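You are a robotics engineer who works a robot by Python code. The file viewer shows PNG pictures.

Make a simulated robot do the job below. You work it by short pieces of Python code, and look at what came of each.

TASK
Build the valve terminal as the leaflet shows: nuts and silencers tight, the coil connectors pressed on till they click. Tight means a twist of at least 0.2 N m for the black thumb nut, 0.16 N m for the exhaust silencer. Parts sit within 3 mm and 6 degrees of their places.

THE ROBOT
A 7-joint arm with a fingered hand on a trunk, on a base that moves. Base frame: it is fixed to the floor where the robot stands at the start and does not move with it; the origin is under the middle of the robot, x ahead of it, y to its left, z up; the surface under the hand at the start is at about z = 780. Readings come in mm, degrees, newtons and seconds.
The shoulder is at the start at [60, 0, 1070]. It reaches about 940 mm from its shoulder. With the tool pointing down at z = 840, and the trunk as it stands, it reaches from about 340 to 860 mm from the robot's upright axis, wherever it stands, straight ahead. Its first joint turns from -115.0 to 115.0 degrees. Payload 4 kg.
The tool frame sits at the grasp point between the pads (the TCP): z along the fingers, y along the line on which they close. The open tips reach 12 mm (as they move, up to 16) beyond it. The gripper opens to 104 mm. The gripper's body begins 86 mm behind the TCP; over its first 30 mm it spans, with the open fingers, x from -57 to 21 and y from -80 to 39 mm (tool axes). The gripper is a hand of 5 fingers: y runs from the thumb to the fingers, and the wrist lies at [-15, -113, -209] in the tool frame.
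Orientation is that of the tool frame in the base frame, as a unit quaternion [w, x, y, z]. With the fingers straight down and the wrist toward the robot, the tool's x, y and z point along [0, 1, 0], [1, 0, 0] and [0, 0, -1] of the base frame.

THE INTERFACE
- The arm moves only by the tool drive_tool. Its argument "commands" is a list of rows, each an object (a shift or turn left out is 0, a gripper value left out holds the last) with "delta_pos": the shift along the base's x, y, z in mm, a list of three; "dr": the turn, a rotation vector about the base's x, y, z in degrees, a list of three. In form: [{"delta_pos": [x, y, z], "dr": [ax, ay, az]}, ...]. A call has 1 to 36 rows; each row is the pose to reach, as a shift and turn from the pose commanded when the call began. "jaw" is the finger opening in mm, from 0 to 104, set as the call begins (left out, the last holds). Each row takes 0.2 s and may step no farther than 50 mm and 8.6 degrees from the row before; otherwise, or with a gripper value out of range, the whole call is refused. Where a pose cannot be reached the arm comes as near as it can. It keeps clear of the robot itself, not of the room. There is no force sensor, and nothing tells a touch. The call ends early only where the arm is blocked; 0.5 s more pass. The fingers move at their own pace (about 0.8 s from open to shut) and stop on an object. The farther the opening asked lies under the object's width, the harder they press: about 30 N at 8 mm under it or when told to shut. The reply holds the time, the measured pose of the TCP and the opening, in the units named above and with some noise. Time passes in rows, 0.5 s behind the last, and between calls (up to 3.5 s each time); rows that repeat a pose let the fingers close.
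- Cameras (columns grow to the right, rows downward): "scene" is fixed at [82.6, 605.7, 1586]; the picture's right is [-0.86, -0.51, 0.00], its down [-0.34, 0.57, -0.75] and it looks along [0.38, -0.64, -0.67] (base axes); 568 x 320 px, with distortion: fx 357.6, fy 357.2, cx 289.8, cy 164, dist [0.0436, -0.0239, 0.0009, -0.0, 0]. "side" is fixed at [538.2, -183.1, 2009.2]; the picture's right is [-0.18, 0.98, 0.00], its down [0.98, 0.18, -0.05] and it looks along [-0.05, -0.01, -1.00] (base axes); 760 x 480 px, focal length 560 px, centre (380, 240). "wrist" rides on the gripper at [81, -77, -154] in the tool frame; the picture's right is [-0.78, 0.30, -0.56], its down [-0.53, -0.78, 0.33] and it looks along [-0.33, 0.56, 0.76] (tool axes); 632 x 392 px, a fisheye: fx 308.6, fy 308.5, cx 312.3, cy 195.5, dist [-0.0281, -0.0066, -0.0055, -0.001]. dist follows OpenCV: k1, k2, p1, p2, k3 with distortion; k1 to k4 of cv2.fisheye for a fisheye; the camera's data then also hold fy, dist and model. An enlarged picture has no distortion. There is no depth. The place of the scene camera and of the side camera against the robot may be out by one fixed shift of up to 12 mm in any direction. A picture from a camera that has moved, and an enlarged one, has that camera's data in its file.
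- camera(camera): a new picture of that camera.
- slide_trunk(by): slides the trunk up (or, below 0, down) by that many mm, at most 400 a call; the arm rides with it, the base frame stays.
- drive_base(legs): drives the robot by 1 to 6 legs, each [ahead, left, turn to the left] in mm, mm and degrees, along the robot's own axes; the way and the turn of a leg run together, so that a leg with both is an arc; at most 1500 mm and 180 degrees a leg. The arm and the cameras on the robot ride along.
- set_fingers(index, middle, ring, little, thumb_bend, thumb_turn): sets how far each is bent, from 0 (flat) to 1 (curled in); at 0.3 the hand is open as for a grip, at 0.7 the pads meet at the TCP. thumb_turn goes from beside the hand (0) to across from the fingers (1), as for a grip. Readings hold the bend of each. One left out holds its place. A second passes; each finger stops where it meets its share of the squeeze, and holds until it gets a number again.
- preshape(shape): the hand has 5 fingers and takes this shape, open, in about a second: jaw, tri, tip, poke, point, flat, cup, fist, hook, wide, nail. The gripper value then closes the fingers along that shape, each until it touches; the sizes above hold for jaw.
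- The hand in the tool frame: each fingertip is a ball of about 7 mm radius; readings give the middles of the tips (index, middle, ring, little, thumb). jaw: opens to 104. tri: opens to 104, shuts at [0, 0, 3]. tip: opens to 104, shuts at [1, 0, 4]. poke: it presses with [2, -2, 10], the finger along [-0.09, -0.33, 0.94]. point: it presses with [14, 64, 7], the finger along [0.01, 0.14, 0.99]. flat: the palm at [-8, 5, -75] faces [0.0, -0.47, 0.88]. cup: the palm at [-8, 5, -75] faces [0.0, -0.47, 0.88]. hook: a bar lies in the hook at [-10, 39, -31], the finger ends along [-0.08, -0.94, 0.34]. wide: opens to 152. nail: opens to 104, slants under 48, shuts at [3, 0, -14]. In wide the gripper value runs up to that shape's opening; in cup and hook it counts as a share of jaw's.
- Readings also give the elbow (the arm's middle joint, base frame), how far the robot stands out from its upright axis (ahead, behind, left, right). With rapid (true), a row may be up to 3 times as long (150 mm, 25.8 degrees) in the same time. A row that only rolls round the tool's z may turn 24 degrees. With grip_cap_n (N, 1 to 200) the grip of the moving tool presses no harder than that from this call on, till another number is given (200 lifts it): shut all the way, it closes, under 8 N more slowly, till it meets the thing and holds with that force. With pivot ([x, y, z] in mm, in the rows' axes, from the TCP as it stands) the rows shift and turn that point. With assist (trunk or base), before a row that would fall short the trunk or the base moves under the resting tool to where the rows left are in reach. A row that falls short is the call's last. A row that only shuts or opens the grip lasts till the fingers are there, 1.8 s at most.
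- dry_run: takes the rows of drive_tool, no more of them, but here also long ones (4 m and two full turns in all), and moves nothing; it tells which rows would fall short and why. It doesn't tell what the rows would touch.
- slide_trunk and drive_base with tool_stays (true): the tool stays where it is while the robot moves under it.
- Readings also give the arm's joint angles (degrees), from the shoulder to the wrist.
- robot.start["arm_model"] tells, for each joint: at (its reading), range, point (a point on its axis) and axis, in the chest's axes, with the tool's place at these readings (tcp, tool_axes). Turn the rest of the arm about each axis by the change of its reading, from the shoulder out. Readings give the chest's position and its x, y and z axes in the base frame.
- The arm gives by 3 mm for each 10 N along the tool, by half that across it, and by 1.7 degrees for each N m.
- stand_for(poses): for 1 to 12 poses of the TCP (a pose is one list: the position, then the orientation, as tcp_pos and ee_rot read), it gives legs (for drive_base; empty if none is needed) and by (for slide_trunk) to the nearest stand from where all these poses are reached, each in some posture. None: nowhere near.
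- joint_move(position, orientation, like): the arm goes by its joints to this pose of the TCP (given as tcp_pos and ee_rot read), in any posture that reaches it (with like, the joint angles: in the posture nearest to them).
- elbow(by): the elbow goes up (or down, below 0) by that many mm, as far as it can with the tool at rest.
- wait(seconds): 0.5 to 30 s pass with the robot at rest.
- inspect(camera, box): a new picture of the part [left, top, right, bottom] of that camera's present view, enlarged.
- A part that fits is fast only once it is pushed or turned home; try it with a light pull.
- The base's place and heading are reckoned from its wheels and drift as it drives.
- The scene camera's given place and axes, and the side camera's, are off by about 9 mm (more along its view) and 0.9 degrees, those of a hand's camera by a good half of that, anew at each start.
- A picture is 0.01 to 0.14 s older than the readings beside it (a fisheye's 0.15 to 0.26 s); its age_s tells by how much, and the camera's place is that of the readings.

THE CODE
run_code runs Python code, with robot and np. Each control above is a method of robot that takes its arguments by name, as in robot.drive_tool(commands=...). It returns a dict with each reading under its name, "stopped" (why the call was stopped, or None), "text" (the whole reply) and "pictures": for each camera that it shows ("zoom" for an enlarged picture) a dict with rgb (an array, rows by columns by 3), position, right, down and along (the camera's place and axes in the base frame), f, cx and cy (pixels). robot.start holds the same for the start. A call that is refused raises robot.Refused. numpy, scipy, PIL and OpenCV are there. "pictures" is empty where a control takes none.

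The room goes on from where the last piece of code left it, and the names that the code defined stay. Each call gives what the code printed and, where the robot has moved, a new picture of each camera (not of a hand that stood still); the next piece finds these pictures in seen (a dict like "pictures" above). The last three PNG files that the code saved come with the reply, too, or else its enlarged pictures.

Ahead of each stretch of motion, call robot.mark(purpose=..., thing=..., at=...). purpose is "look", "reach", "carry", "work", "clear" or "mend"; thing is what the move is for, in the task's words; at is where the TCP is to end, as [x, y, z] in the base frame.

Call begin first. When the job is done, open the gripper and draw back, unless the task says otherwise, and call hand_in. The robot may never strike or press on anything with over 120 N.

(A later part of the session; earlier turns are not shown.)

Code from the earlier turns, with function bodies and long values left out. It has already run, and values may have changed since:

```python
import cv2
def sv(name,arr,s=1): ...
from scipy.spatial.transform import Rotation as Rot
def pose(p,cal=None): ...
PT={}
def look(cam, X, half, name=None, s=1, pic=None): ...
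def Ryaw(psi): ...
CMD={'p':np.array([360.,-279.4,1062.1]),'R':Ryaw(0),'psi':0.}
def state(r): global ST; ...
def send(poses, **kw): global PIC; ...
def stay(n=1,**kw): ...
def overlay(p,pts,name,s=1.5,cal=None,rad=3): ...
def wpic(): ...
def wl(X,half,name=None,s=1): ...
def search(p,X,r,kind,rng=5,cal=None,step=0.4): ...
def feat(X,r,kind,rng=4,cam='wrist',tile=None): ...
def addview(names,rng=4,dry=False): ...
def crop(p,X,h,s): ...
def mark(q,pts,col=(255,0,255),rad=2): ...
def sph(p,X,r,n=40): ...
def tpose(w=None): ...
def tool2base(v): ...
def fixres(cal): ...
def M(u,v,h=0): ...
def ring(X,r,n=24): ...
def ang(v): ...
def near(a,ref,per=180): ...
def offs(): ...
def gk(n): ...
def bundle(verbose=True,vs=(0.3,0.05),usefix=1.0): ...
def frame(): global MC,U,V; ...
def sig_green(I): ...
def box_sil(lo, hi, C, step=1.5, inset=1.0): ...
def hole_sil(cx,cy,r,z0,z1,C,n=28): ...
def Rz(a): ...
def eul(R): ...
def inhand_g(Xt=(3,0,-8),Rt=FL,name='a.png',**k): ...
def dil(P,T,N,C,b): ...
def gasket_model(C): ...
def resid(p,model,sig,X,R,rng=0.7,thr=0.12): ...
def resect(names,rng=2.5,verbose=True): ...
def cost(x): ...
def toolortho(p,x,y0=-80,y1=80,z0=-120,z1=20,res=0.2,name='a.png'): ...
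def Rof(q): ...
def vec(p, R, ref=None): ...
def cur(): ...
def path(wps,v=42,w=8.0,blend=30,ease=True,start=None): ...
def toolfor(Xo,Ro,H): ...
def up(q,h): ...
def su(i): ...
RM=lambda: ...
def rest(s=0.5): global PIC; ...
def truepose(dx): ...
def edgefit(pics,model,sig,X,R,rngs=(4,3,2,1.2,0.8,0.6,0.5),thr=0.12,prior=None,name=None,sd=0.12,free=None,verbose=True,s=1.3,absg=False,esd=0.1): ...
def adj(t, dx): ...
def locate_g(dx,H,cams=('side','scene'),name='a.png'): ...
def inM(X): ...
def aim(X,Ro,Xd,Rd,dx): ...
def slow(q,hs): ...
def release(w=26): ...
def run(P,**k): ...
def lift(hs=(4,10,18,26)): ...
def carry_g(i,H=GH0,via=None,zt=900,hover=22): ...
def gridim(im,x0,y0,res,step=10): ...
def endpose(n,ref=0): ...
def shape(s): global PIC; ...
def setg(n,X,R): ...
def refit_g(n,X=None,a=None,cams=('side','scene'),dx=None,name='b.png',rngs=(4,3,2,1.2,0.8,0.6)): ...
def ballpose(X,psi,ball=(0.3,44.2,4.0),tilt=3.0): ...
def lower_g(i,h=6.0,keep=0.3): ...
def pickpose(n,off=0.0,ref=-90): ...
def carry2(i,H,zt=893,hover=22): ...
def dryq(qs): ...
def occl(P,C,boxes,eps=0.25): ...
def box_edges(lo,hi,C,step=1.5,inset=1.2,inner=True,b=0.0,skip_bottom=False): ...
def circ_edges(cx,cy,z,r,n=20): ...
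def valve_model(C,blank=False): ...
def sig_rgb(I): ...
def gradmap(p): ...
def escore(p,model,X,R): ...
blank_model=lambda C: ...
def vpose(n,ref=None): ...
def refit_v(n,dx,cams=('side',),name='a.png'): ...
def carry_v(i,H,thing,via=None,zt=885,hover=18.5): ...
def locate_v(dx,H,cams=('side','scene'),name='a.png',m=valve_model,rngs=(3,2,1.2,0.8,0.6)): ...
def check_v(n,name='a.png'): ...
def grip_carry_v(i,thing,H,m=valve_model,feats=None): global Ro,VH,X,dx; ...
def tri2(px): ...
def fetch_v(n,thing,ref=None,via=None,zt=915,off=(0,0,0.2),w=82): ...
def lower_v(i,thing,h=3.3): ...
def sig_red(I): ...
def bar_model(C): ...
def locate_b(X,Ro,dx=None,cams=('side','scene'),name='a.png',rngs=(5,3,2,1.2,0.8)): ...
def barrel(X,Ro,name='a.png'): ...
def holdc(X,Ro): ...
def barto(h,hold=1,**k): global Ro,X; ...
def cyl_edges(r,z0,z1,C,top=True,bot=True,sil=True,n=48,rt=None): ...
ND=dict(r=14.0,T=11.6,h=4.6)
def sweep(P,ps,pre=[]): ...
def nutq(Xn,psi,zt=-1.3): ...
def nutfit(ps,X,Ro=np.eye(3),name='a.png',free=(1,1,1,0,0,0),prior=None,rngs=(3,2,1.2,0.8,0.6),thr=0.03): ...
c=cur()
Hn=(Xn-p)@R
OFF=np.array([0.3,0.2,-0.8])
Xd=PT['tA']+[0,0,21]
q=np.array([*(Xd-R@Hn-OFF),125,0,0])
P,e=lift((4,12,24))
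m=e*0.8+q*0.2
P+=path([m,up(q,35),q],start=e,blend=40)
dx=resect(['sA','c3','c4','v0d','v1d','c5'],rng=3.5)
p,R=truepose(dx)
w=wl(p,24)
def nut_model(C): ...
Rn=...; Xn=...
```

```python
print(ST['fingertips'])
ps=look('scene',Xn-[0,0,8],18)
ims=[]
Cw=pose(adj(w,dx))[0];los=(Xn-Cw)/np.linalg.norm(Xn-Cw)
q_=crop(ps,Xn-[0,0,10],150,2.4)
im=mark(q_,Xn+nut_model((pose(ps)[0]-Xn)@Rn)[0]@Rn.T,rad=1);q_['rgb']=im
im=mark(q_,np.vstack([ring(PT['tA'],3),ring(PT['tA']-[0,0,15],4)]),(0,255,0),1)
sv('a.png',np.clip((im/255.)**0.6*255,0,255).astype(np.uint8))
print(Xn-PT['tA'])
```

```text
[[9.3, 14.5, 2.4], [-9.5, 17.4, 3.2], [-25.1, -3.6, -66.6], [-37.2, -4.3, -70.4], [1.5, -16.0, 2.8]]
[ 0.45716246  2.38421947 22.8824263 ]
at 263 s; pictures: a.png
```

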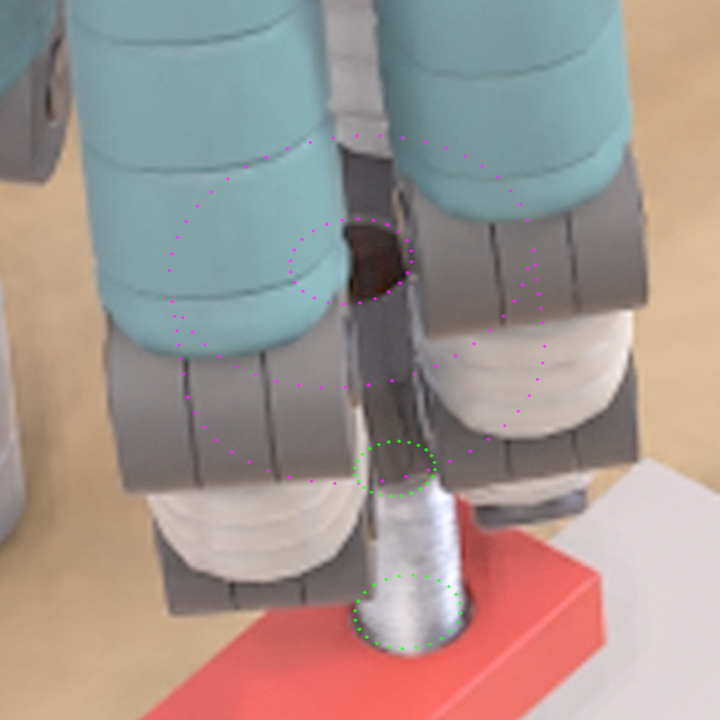

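```python
def nutloc(Xg,Rg,names,name='a.png',pz=1.0,extra=[],verbose=True):
    global dx
    dx=resect(names,rng=3.5,verbose=verbose);p,R=truepose(dx)
    w=adj(wl(Xg-[0,0,4],24),dx)
    Xn,Rn=edgefit([w]+extra,nut_model,sig_rgb,Xg,Rg,rngs=(3,2,1.2,0.8,0.6),thr=0.03,free=(1,1,1,1,1,0),prior=np.array([2,2,pz,30,30,30]),name=name,esd=0.08,verbose=verbose)
    print('true-cmd',(p-CMD['p']).round(2),'nut in tool',((Xn-p)@R).round(2),'tilt',np.degrees(Rn[:2,2]).round(1));return Xn,Rn
def tiltonly(Rn):
    ax=np.cross([0,0,1.],Rn[:,2]);return Rot.from_rotvec(ax).as_matrix()
Rn=tiltonly(Rn);Hc=holdc(Xn,Rn)
stud=PT['tA']
qa=vec(*toolfor(stud+[0,0,15.6+3],np.eye(3),Hc));print(qa)
robot.mark(purpose='carry',thing='black thumb nut',at=[float(v) for v in up(qa,-6)[:3]])
run(path([qa],v=4,w=1.5)+slow(qa,(-1.5,-3,-4.5,-6,-6)))
Xn,Rn=nutloc(CMD['p']+CMD['R']@Hc[0],CMD['R']@Hc[1],['sA','c3','c4','v0d','v1d','c5']);print(Xn-stud)
sv('b.png',np.hstack([wl(Xn-[0,0,12],36)['rgb'],cv2.resize(look('scene',Xn-[0,0,12],30)['rgb'],(1122,632))]))
```

```text
[536.7753879   44.2686851  895.66076322 125.           2.37776262  -0.75463689]
t 264.7 stopped None cmd [536.8  44.3 889.7] 125.0 tcp [537.4  45.  890.4] err [0.6 0.7 0.7] [-0.25  0.11 -0.09] w 18.3 q [42.6, 82.7, 85.6, 75.7, -43.5, 88.1, -94.4]
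   tips [9.3, 14.5, 2.4] [-0.3, -15.0, 3.3] bend [0.65, 0.63, 1.0, 1.0, 0.63, 1.0]
resect ['sA', 'c3'] true-reported [-1.48 -1.76  0.96 -0.02  0.03  0.04] rms 0.003
fit [('wrist', 89, 103, 0.077)] e [0.08] sd [0.11 0.48 0.59 0.69 0.84]
true-cmd [-0.84  1.04  0.86] nut in tool [-3.38  0.62 -1.59] tilt [-0.7 -0.1]
[ 0.20389357  0.21473468 13.49730274]
at 265 s; pictures: scene, wrist, side, a.png, b.png
```

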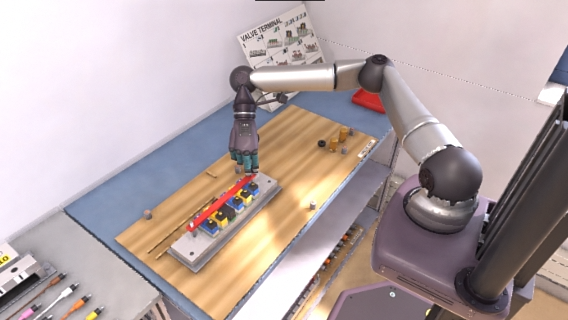

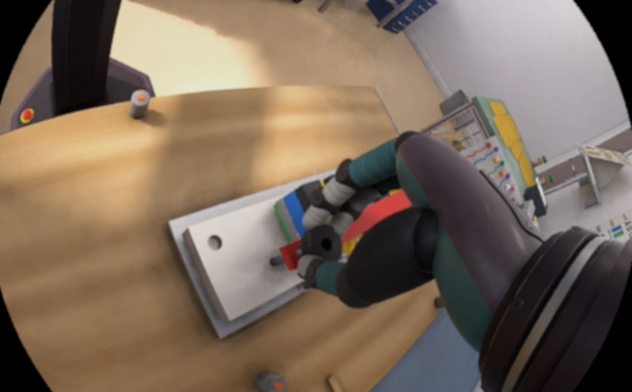

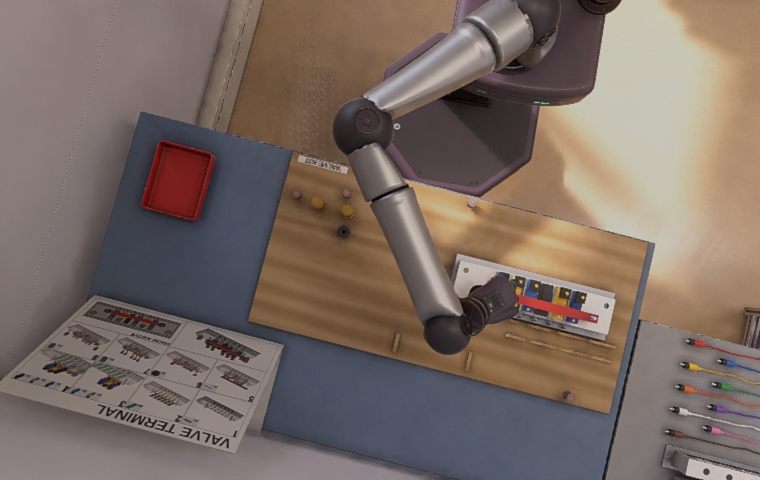

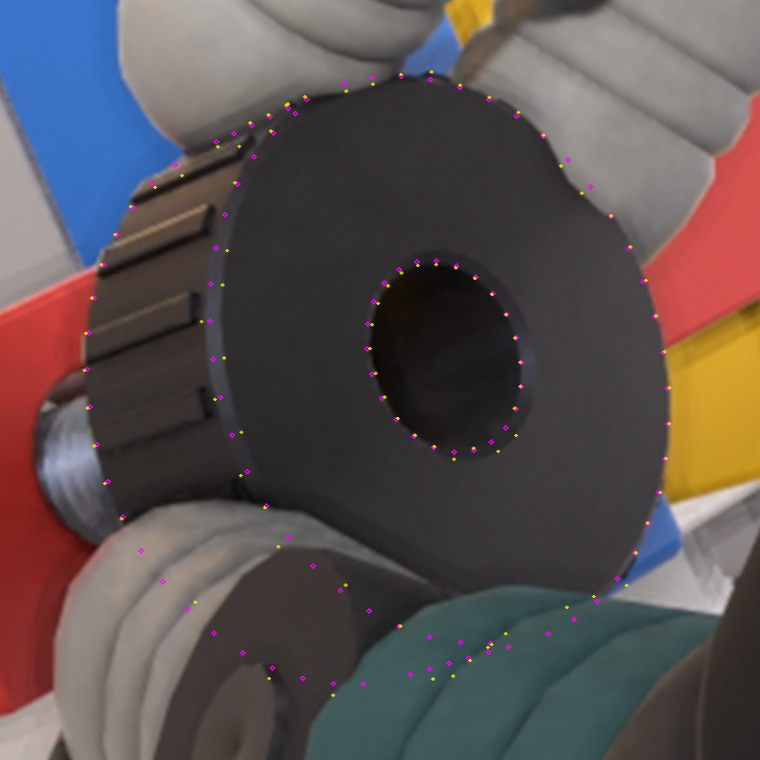

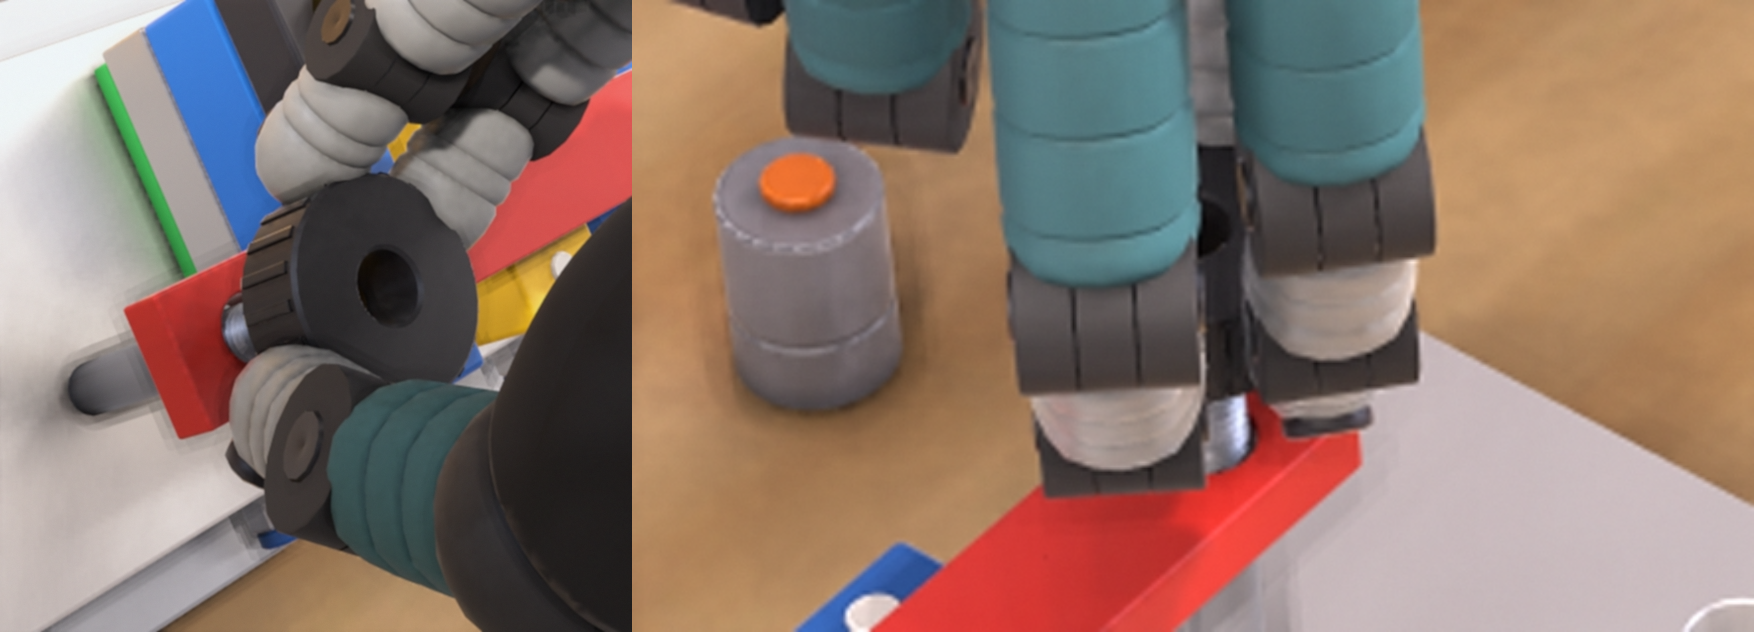

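```python
Hc=holdc(Xn,tiltonly(Rn));c=cur()
robot.mark(purpose='carry',thing='black thumb nut',at=[float(v) for v in up(c,-4.5)[:3]])
run(slow(c,(-1.5,-3,-4.5,-4.5)))
LM=['sA','c3','c4','v0d','v1d','c5']
Xn,Rn=nutloc(CMD['p']+CMD['R']@Hc[0],CMD['R']@Hc[1],LM,name=None);print(Xn-stud)
sv('b.png',np.hstack([wl(Xn-[0,0,12],36)['rgb'],cv2.resize(look('scene',Xn-[0,0,12],30)['rgb'],(1122,632))]))
```

```text
t 265.6 stopped None cmd [536.8  44.3 885.2] 125.0 tcp [536.5  46.2 886.1] err [-0.3  1.9  0.9] [-0.28  0.21 -0.08] w 18.3 q [42.6, 83.0, 85.2, 75.7, -43.7, 87.8, -94.6]
   tips [9.3, 14.5, 2.4] [-0.3, -15.0, 3.3] bend [0.65, 0.63, 1.0, 1.0, 0.63, 1.0]
resect ['sA', 'c3'] true-reported [-2.13 -1.88  0.77 -0.02  0.03  0.03] rms 0.003
fit [('wrist', 90, 103, 0.102)] e [0.08] sd [0.11 0.5  0.61 0.69 0.85]
true-cmd [-0.76  0.42  1.21] nut in tool [-3.25  0.47 -1.89] tilt [-0.9  0. ]
[ 0.25440779 -0.61395972  9.64328104]
at 266 s; pictures: scene, wrist, side, b.png
```

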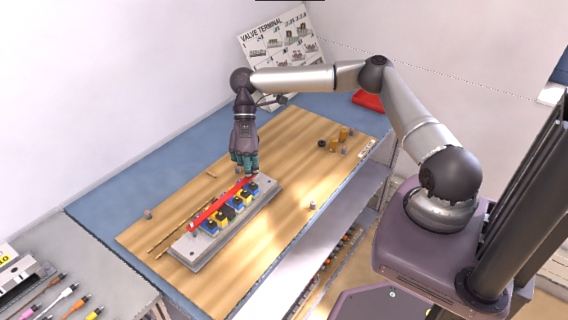

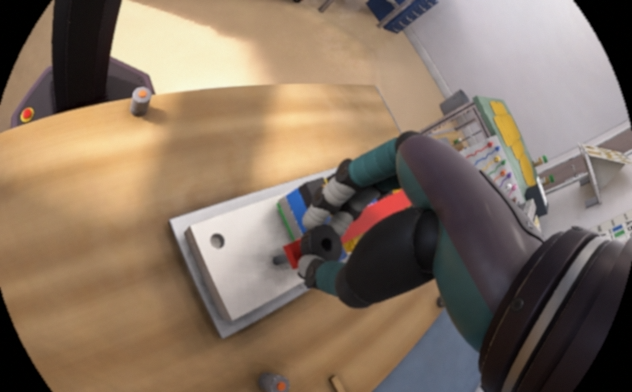

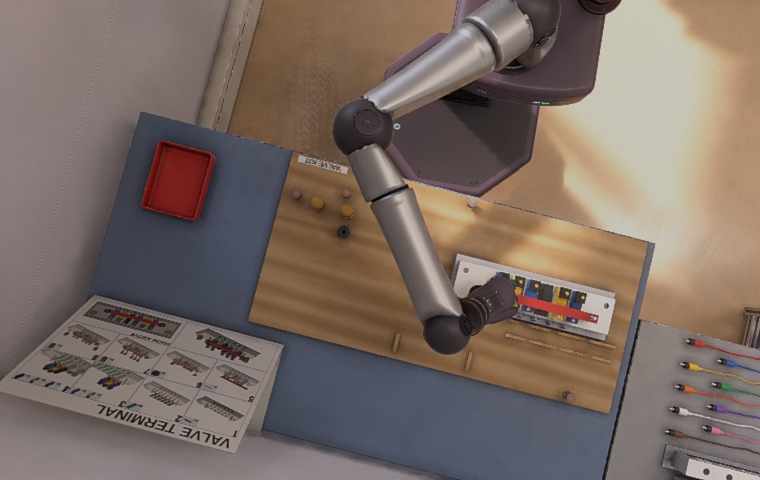

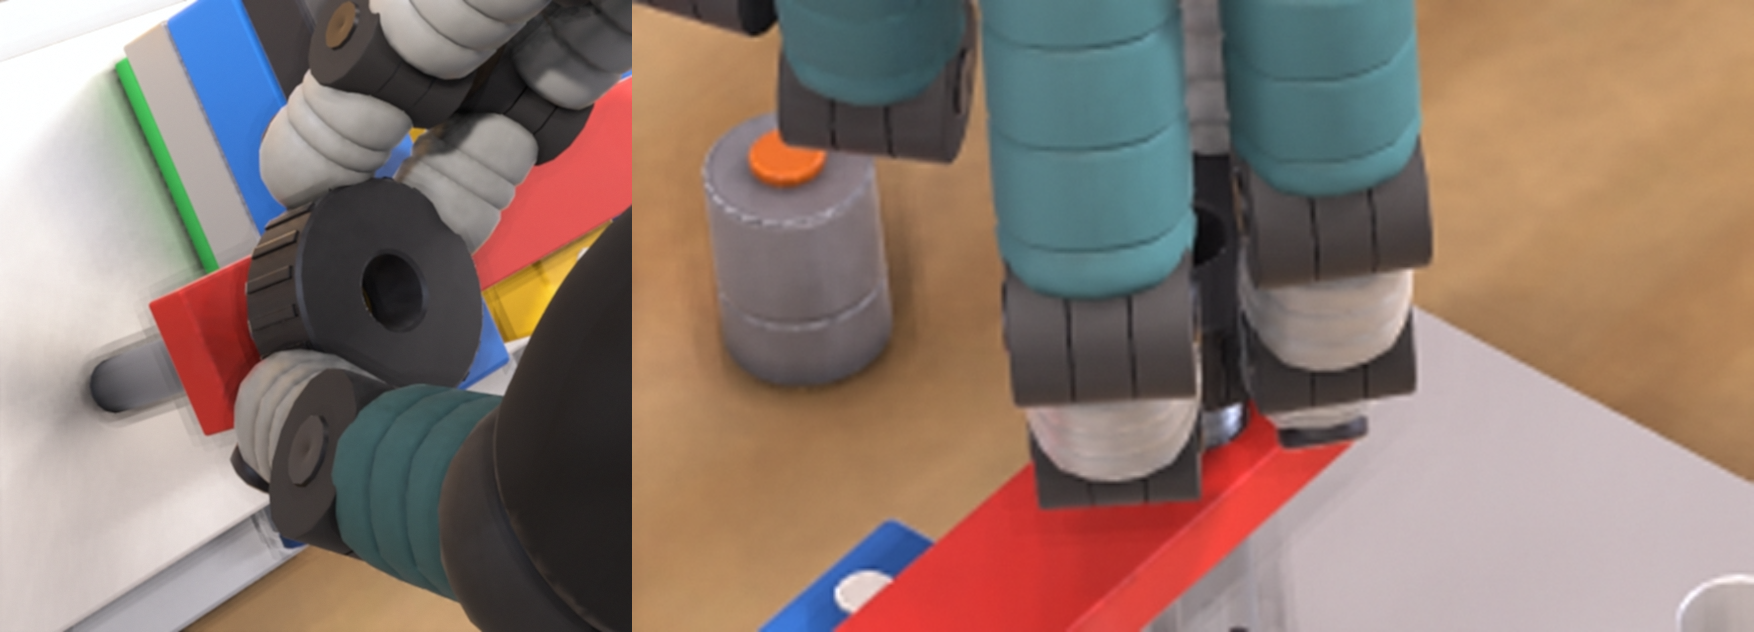

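```python
Hc=holdc(Xn,tiltonly(Rn));c=cur();c[:2]+=(stud-Xn)[:2]*0.6
robot.mark(purpose='work',thing='black thumb nut',at=[float(v) for v in up(c,-3)[:3]])
run(slow(c,(-1.5,-3,-3)))
Xn,Rn=nutloc(CMD['p']+CMD['R']@Hc[0],CMD['R']@Hc[1],LM,name=None);print(Xn-stud)
sv('b.png',np.hstack([wl(Xn-[0,0,12],36)['rgb'],cv2.resize(look('scene',Xn-[0,0,12],30)['rgb'],(1122,632))]))
```

```text
t 266.3 stopped None cmd [536.6  44.6 882.2] 125.0 tcp [535.8  45.3 885.4] err [-0.8  0.7  3.2] [-0.25  0.11 -0.09] w 18.3 q [42.6, 83.1, 85.1, 75.9, -43.8, 87.6, -94.7]
   tips [9.3, 14.5, 2.4] [-0.3, -15.0, 3.3] bend [0.65, 0.63, 1.0, 1.0, 0.63, 1.0]
resect ['sA', 'c3'] true-reported [-0.57 -2.43 -0.36 -0.01 -0.01  0.03] rms 0.002
fit [('wrist', 92, 103, 0.091)] e [0.08] sd [0.11 0.48 0.6  0.75 0.82]
true-cmd [-0.98  0.13  1.69] nut in tool [-3.08  0.3  -2.13] tilt [-0.3  0.7]
[-0.15981632 -0.77742832  7.34985335]
at 266 s; pictures: scene, wrist, side, b.png
```

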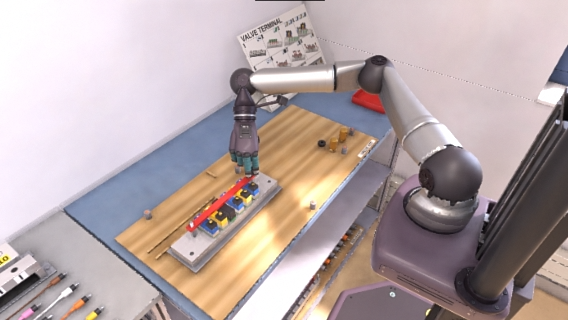

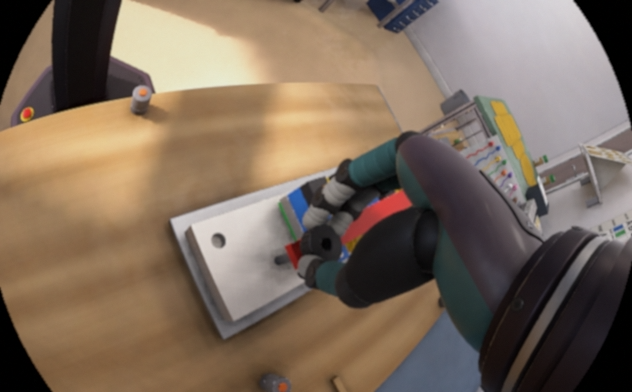

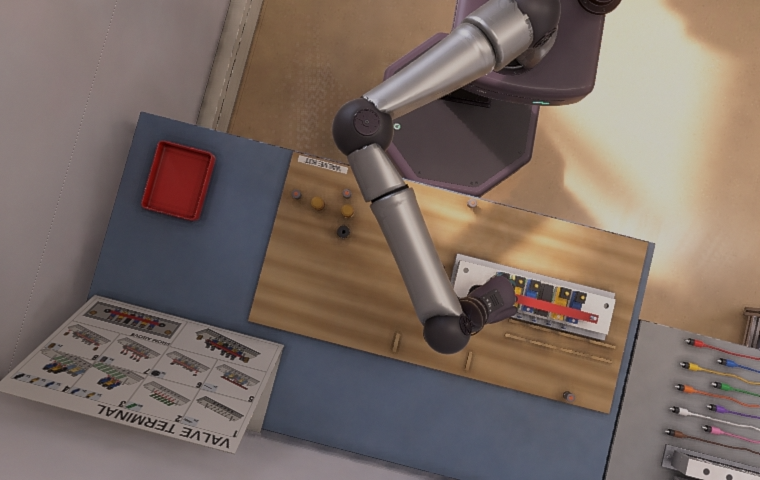

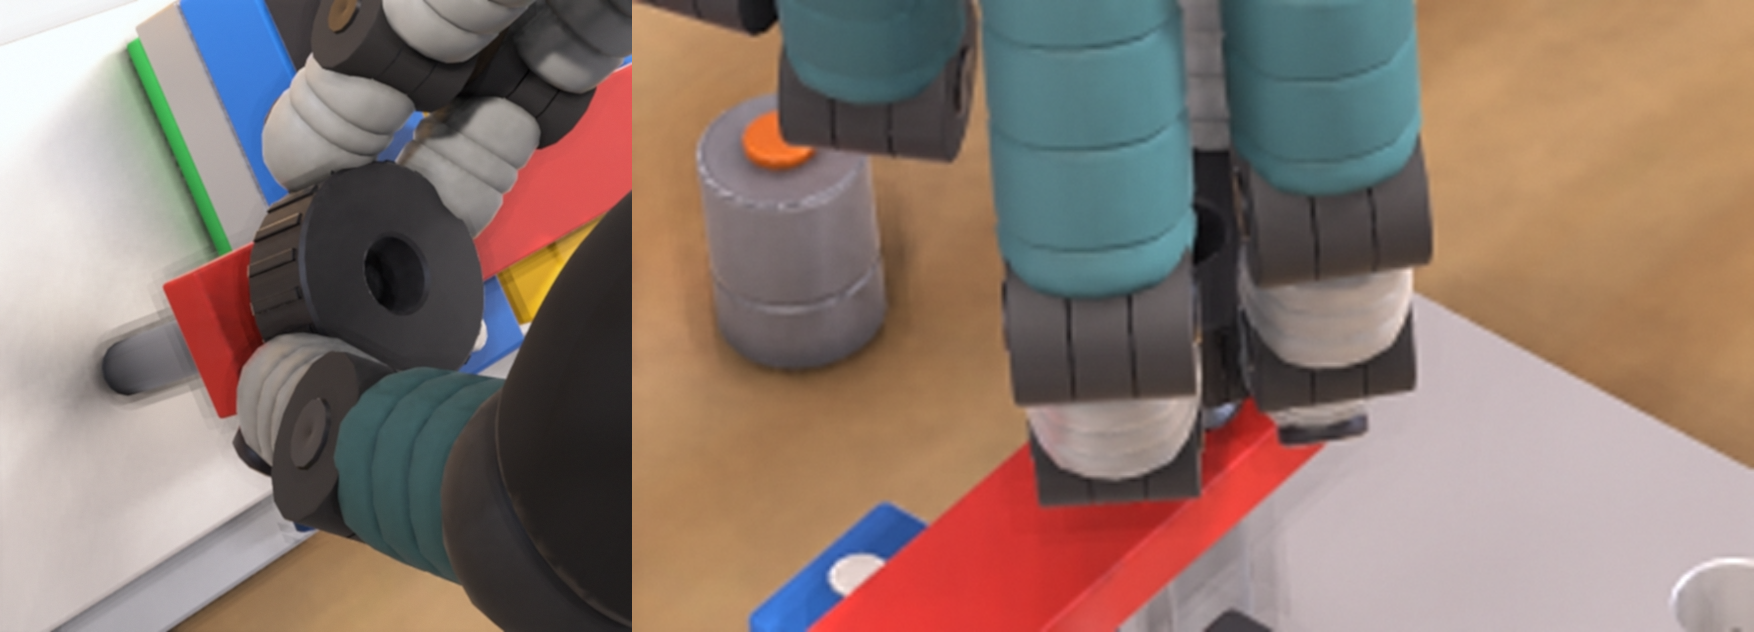

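```python
def turnrows(piv,dpsi,dz=0.,shift=(0,0),step=8.4,start=None,ease=True):
    p0,R0,s0=(CMD['p'].copy(),CMD['R'],CMD['psi']) if start is None else start
    n=3
    while True:
        i=np.arange(n);st=np.minimum(1,np.minimum(0.45+0.3*i,0.45+0.3*(n-1-i))) if ease else np.ones(n)
        if st.sum()*step>=abs(dpsi): break
        n+=1
    f=np.cumsum(st)/st.sum();out=[]
    for t in f:
        Rr=Rz(dpsi*t);out.append((piv+Rr@(p0-piv)+np.array([*shift,dz])*t,Rr@R0,s0+dpsi*t))
    return out
p,R=truepose(dx);piv=CMD['p']+(Xn-p);print(piv-stud)
sh=(stud-[0,0.4,0]-piv)[:2];print(sh)
P=turnrows(piv,-250,-1.0,sh);print(len(P))
robot.mark(purpose='work',thing='black thumb nut',at=[float(v) for v in P[-1][0]])
Ht=((Xn-p)@R,R.T@tiltonly(Rn))
run(P+[P[-1]])
LM=['sA','sB','c3','c4','v0d','v1d','v2d','v4d','v5d','c5','tB','n1']
p,R=tpose()
Xn,Rn=nutloc(p+R@Ht[0],R@Ht[1],LM,name='a.png');print(Xn-stud)
sv('b.png',np.hstack([wl(Xn-[0,0,12],36)['rgb'],cv2.resize(look('scene',Xn-[0,0,12],30)['rgb'],(1122,632))]))
```

```text
[ 0.8217801  -0.9085262   5.66265398]
[-0.8217801  0.5085262]
32
t 273.2 stopped None cmd [540.7  45.5 881.2] -125.0 tcp [542.1  47.6 884.3] err [1.4 2.1 3.1] [-0.27  0.15 -0.05] w 19.0 q [-46.8, 68.0, -61.4, 73.0, 23.7, 88.7, 115.3]
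   tips [8.2, 14.3, 3.3] [1.0, -15.8, 3.3] bend [0.65, 0.63, 1.0, 1.0, 0.63, 1.0]
resect ['c4', 'v0d', 'v1d'] true-reported [ 1.28 -1.33 -0.57  0.04 -0.02  0.98] rms 0.01
fit [('wrist', 89, 103, 0.126)] e [0.06] sd [0.51 0.13 0.61 0.85 0.61]
true-cmd [0.24 0.09 0.83] nut in tool [-3.03  0.32 -2.42] tilt [-0.1 -1.3]
[ 0.28932848 -0.38944451  5.80643421]
at 273 s; pictures: scene, wrist, side, a.png, b.png
```

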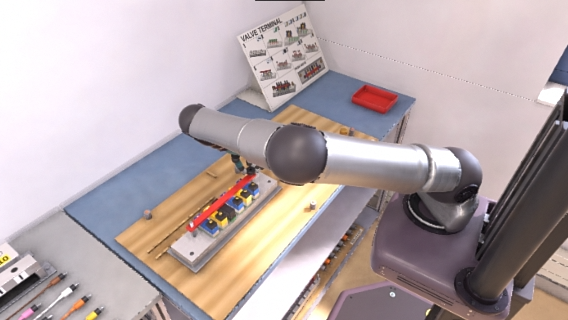

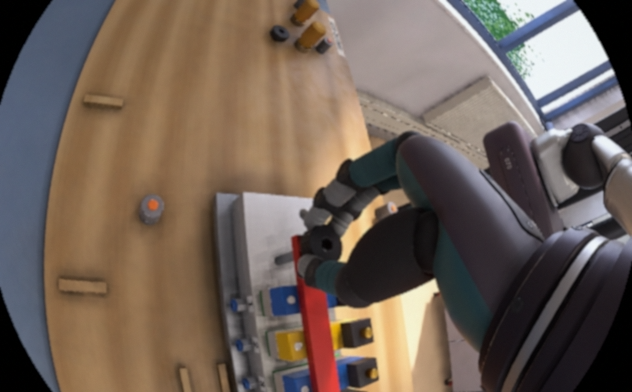

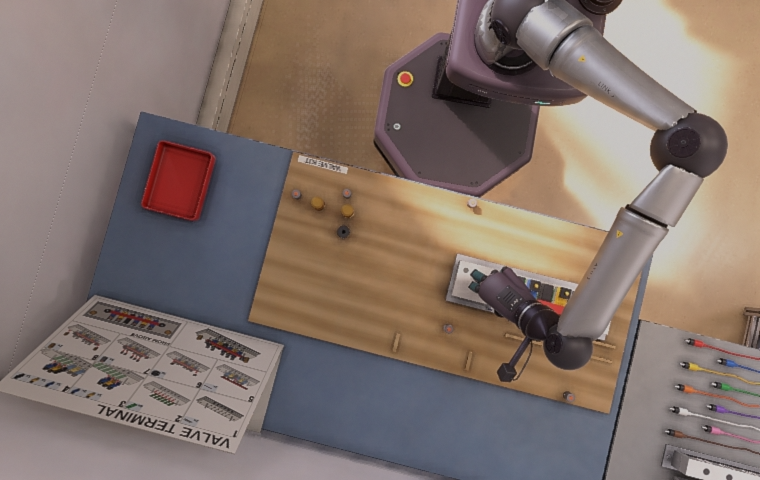

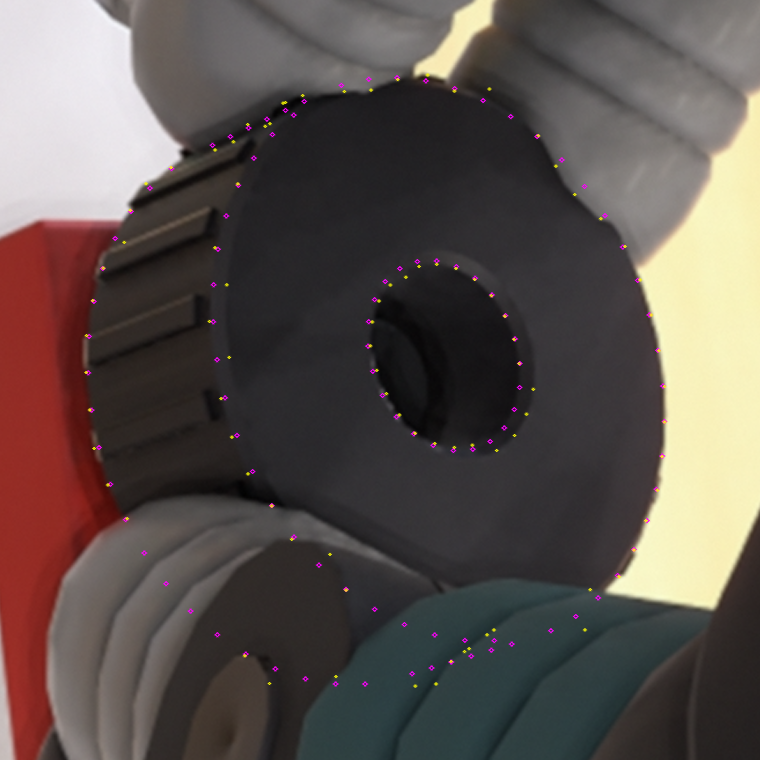

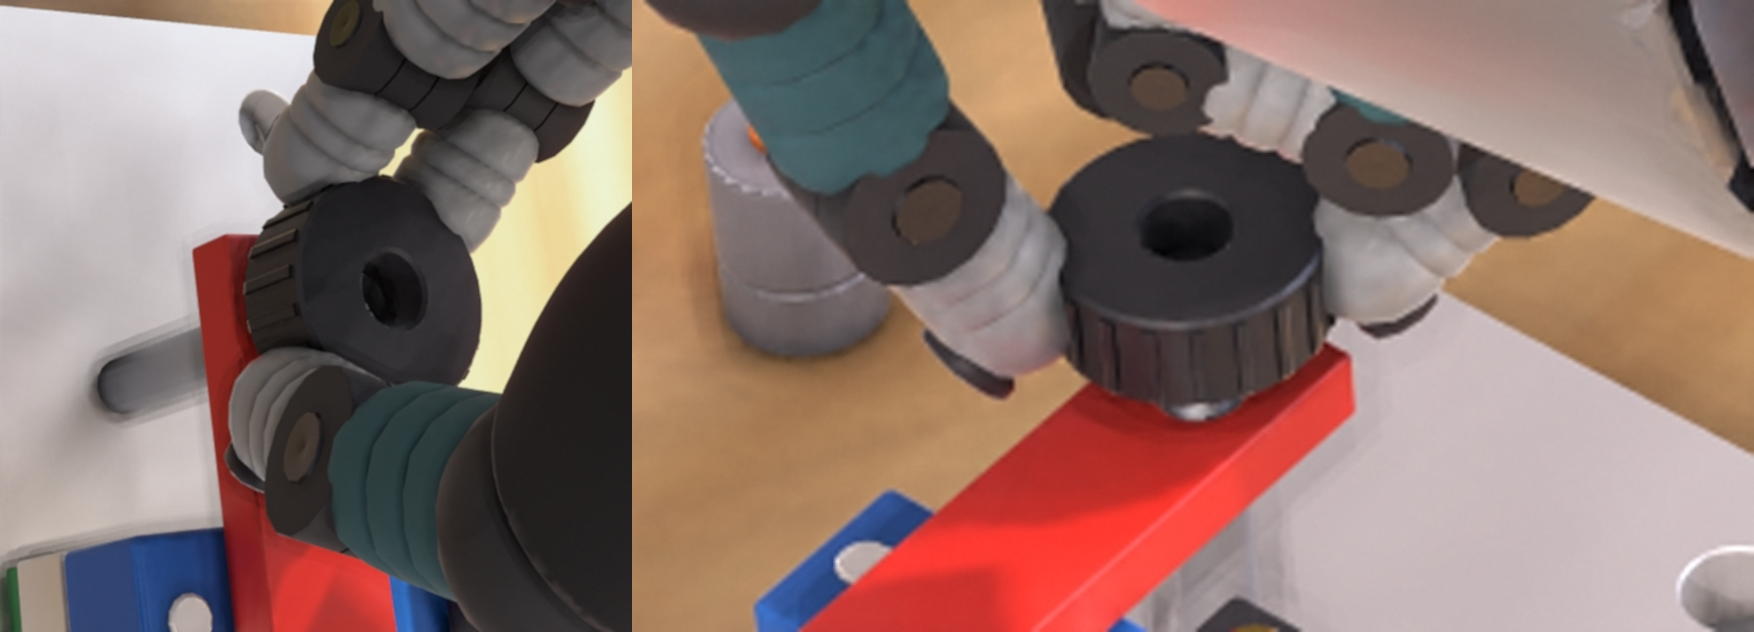

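```python
def nutz(stud,h,name='a.png',free=(0,0,1,0,0,0),cams=('scene',)):
    Xg=stud+[0,0,h];ps=[look(c,Xg-[0,0,5],17) for c in cams]
    Xn,Rn=edgefit(ps,nut_model,sig_rgb,Xg,np.eye(3),rngs=(2,1.2,0.8,0.6),thr=0.03,free=free,name=name,esd=0.08);return Xn-stud
print(nutz(stud,5.8,free=(1,1,1,0,0,0)) if 0 else '',nutz(stud,5.8))
```

```text
fit [('scene', 103, 103, 0.201)] e [0.02] sd [0.09]
 [0.        0.        5.3061331]
at 273 s; pictures: a.png
```

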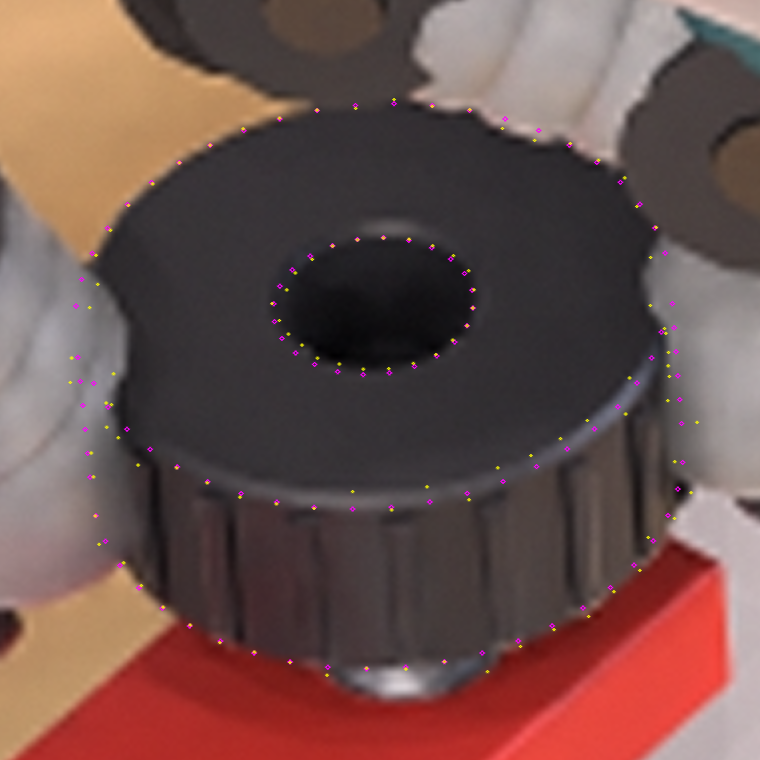

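```python
robot.mark(purpose='work',thing='black thumb nut (open and turn back for the next stroke)',at=[float(v) for v in CMD['p']])
stay(1,jaw=40)
h=nutz(stud,5.3)[2];print(h)
def nutpose(stud,h,psi,zt=-1.6,off=np.array([0,0.4,0.2])):
    R=Ryaw(psi);return np.array([*(stud+[0,0,h]-R@[0,-0.5,zt]-off),psi,0,0])
def backrows(q,step=20):
    # level out on the first rows, then only roll
    c=cur();q1=q.copy();q1[3]=c[3]+7.5*np.sign(q[3]-c[3])
    P=[(q1[:3],Rof(q1),q1[3])]
    return P+turnrows(q[:3],q[3]-q1[3],step=step,start=P[0])
q=nutpose(stud,h,130);P=backrows(q);print(len(P),cur(),q)
run(P+[P[-1]])
p,R=tpose();Xn,Rn=nutloc(stud+[0,0,h],np.eye(3),LM,name=None,pz=0.2);print(Xn-stud)
sv('b.png',np.hstack([wl(Xn-[0,0,12],36)['rgb'],cv2.resize(look('scene',Xn-[0,0,12],30)['rgb'],(1122,632))]))
```

```text
t 275.5 stopped None cmd [540.7  45.5 881.2] -125.0 tcp [541.4  46.6 883.5] err [0.7 1.1 2.3] [0.1  0.15 0.19] w 40.8 q [-46.8, 68.0, -61.3, 73.3, 23.8, 88.5, 115.1]
   tips [9.2, 26.8, 4.1] [0.1, -28.0, 3.2] bend [0.54, 0.54, 0.95, 0.96, 0.55, 1.0]
fit [('scene', 100, 103, 0.284)] e [0.07] sd [0.11]
5.309207612186924
15 [ 540.74887265   45.54276038  881.16076322 -125.           -0.104116      2.492467  ] [537.81447223  47.45947776 882.23296735 130.           0.           0.        ]
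t 279.9 stopped None cmd [537.8  47.5 882.2] 130.0 tcp [538.3  48.7 883.9] err [0.5 1.2 1.7] [ 0.25 -0.03 -0.23] w 40.8 q [38.8, 77.4, 76.9, 73.4, -37.3, 87.6, -101.6]
   tips [9.2, 26.8, 4.1] [0.1, -28.0, 3.2] bend [0.54, 0.54, 0.95, 0.96, 0.55, 1.0]
resect ['sA', 'c3', 'v0d'] true-reported [-0.52 -1.1  -0.44 -0.02  0.14 -0.04] rms 0.008
fit [('wrist', 100, 103, 0.085)] e [0.08] sd [0.08 0.15 0.19 0.56 0.85]
true-cmd [-0.74  0.55  0.02] nut in tool [-0.43 -1.16 -1.81] tilt [-0.1  0.2]
[ 0.01322337 -0.08548024  5.33358351]
at 280 s; pictures: scene, wrist, side, a.png, b.png
```

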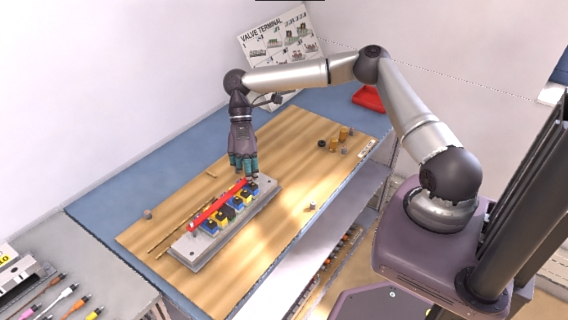

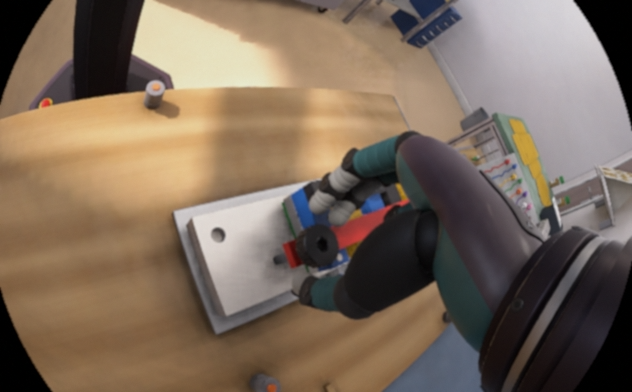

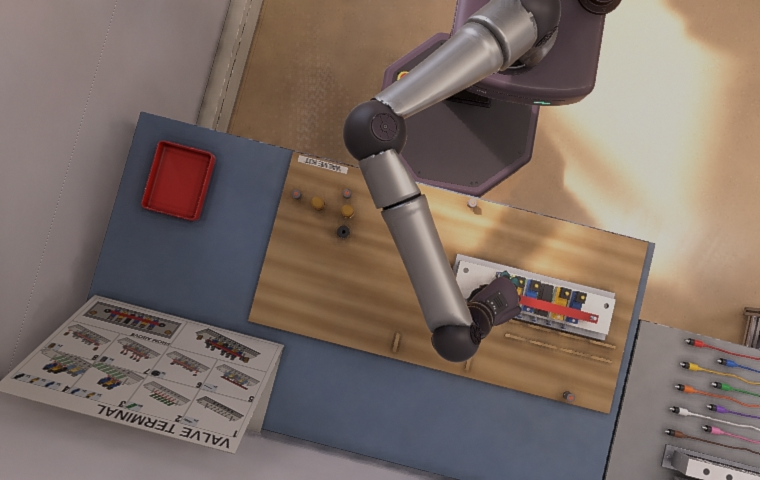

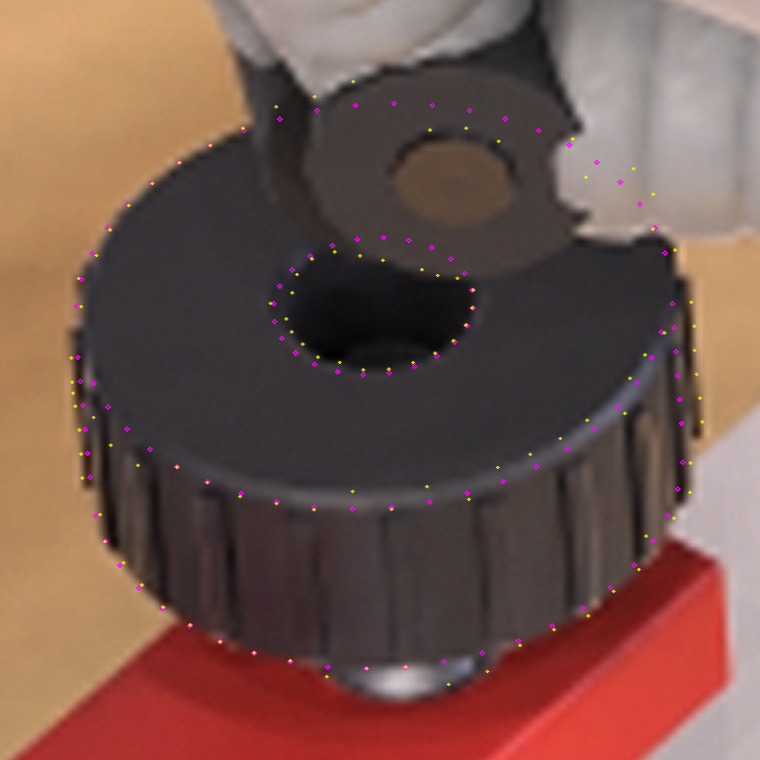

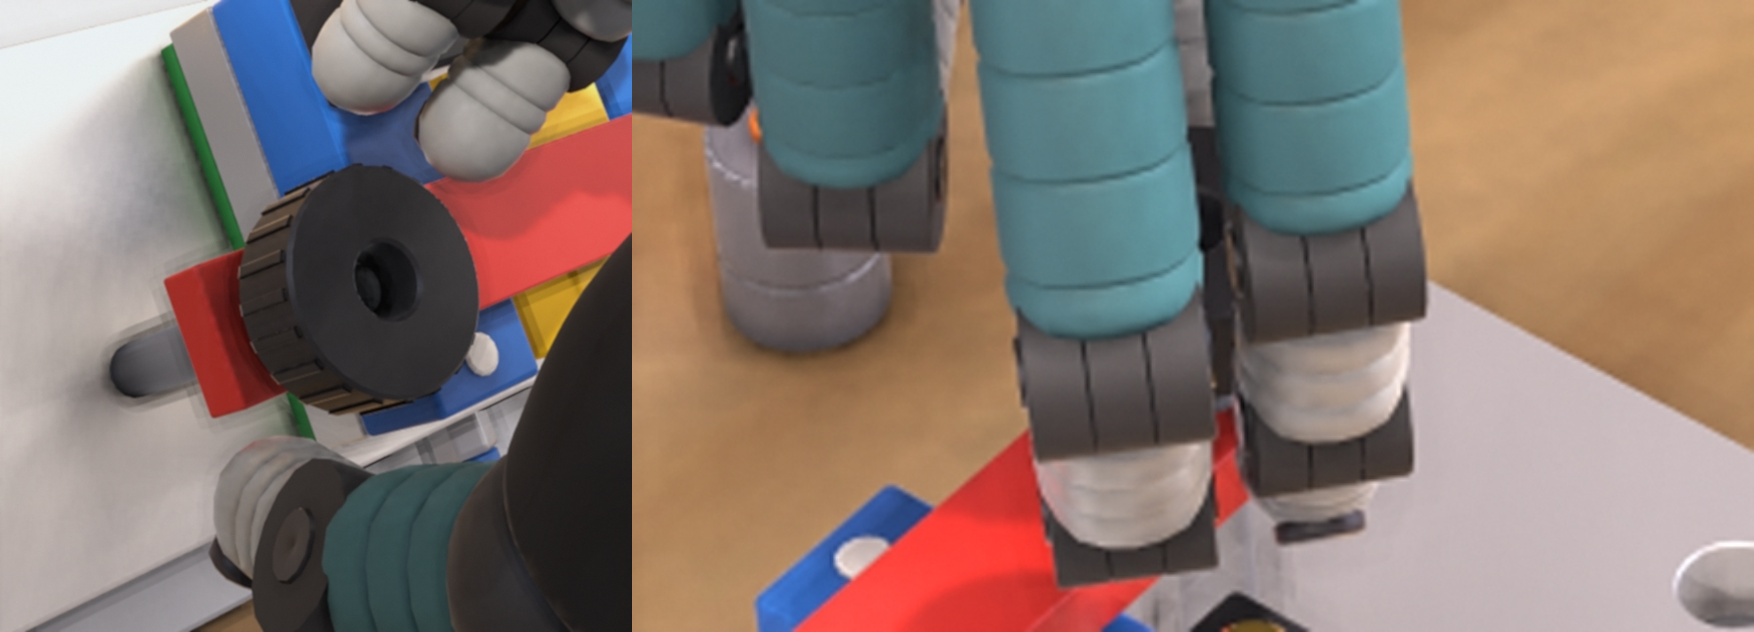

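```python
def stroke(stud,dpsi,dz,cap,step=8.4,thing='black thumb nut',grip=True):
    piv=stud-[0,0.4,0]
    P=turnrows(piv,dpsi,dz,step=step)
    robot.mark(purpose='work',thing=thing,at=[float(v) for v in P[-1][0]])
    if grip: run([(CMD['p'].copy(),CMD['R'],CMD['psi'])]+P+[P[-1]],jaw=0,grip_cap_n=cap)
    else: run(P+[P[-1]],grip_cap_n=cap)
    print(ST['fingertips'])
stroke(stud,-258,-1.6,15)
h2=nutz(stud,h-1.6)[2];print(h2)
sv('b.png',np.hstack([wl(stud-[0,0,6],30)['rgb'],cv2.resize(look('scene',stud-[0,0,6],30)['rgb'],(1122,632))]))
```

```text
t 287.9 stopped None cmd [537.8  46.7 880.6] -128.0 tcp [539.1  47.7 881.7] err [1.3 1.  1.1] [-0.25 -0.03  0.08] w 18.4 q [-49.8, 70.8, -67.8, 75.4, 30.3, 89.0, 114.7]
   tips [8.8, 15.6, 3.9] [-0.2, -18.5, 2.8] bend [0.63, 0.65, 1.0, 1.0, 0.62, 1.0]
[[8.8, 15.6, 3.9], [-8.5, 14.0, 3.1], [-24.6, -3.9, -64.5], [-36.7, -5.5, -70.1], [-0.2, -18.5, 2.8]]
fit [('scene', 51, 103, 0.535)] e [-0.03] sd [0.19]
4.2672438836438005
at 288 s; pictures: scene, wrist, side, a.png, b.png
```

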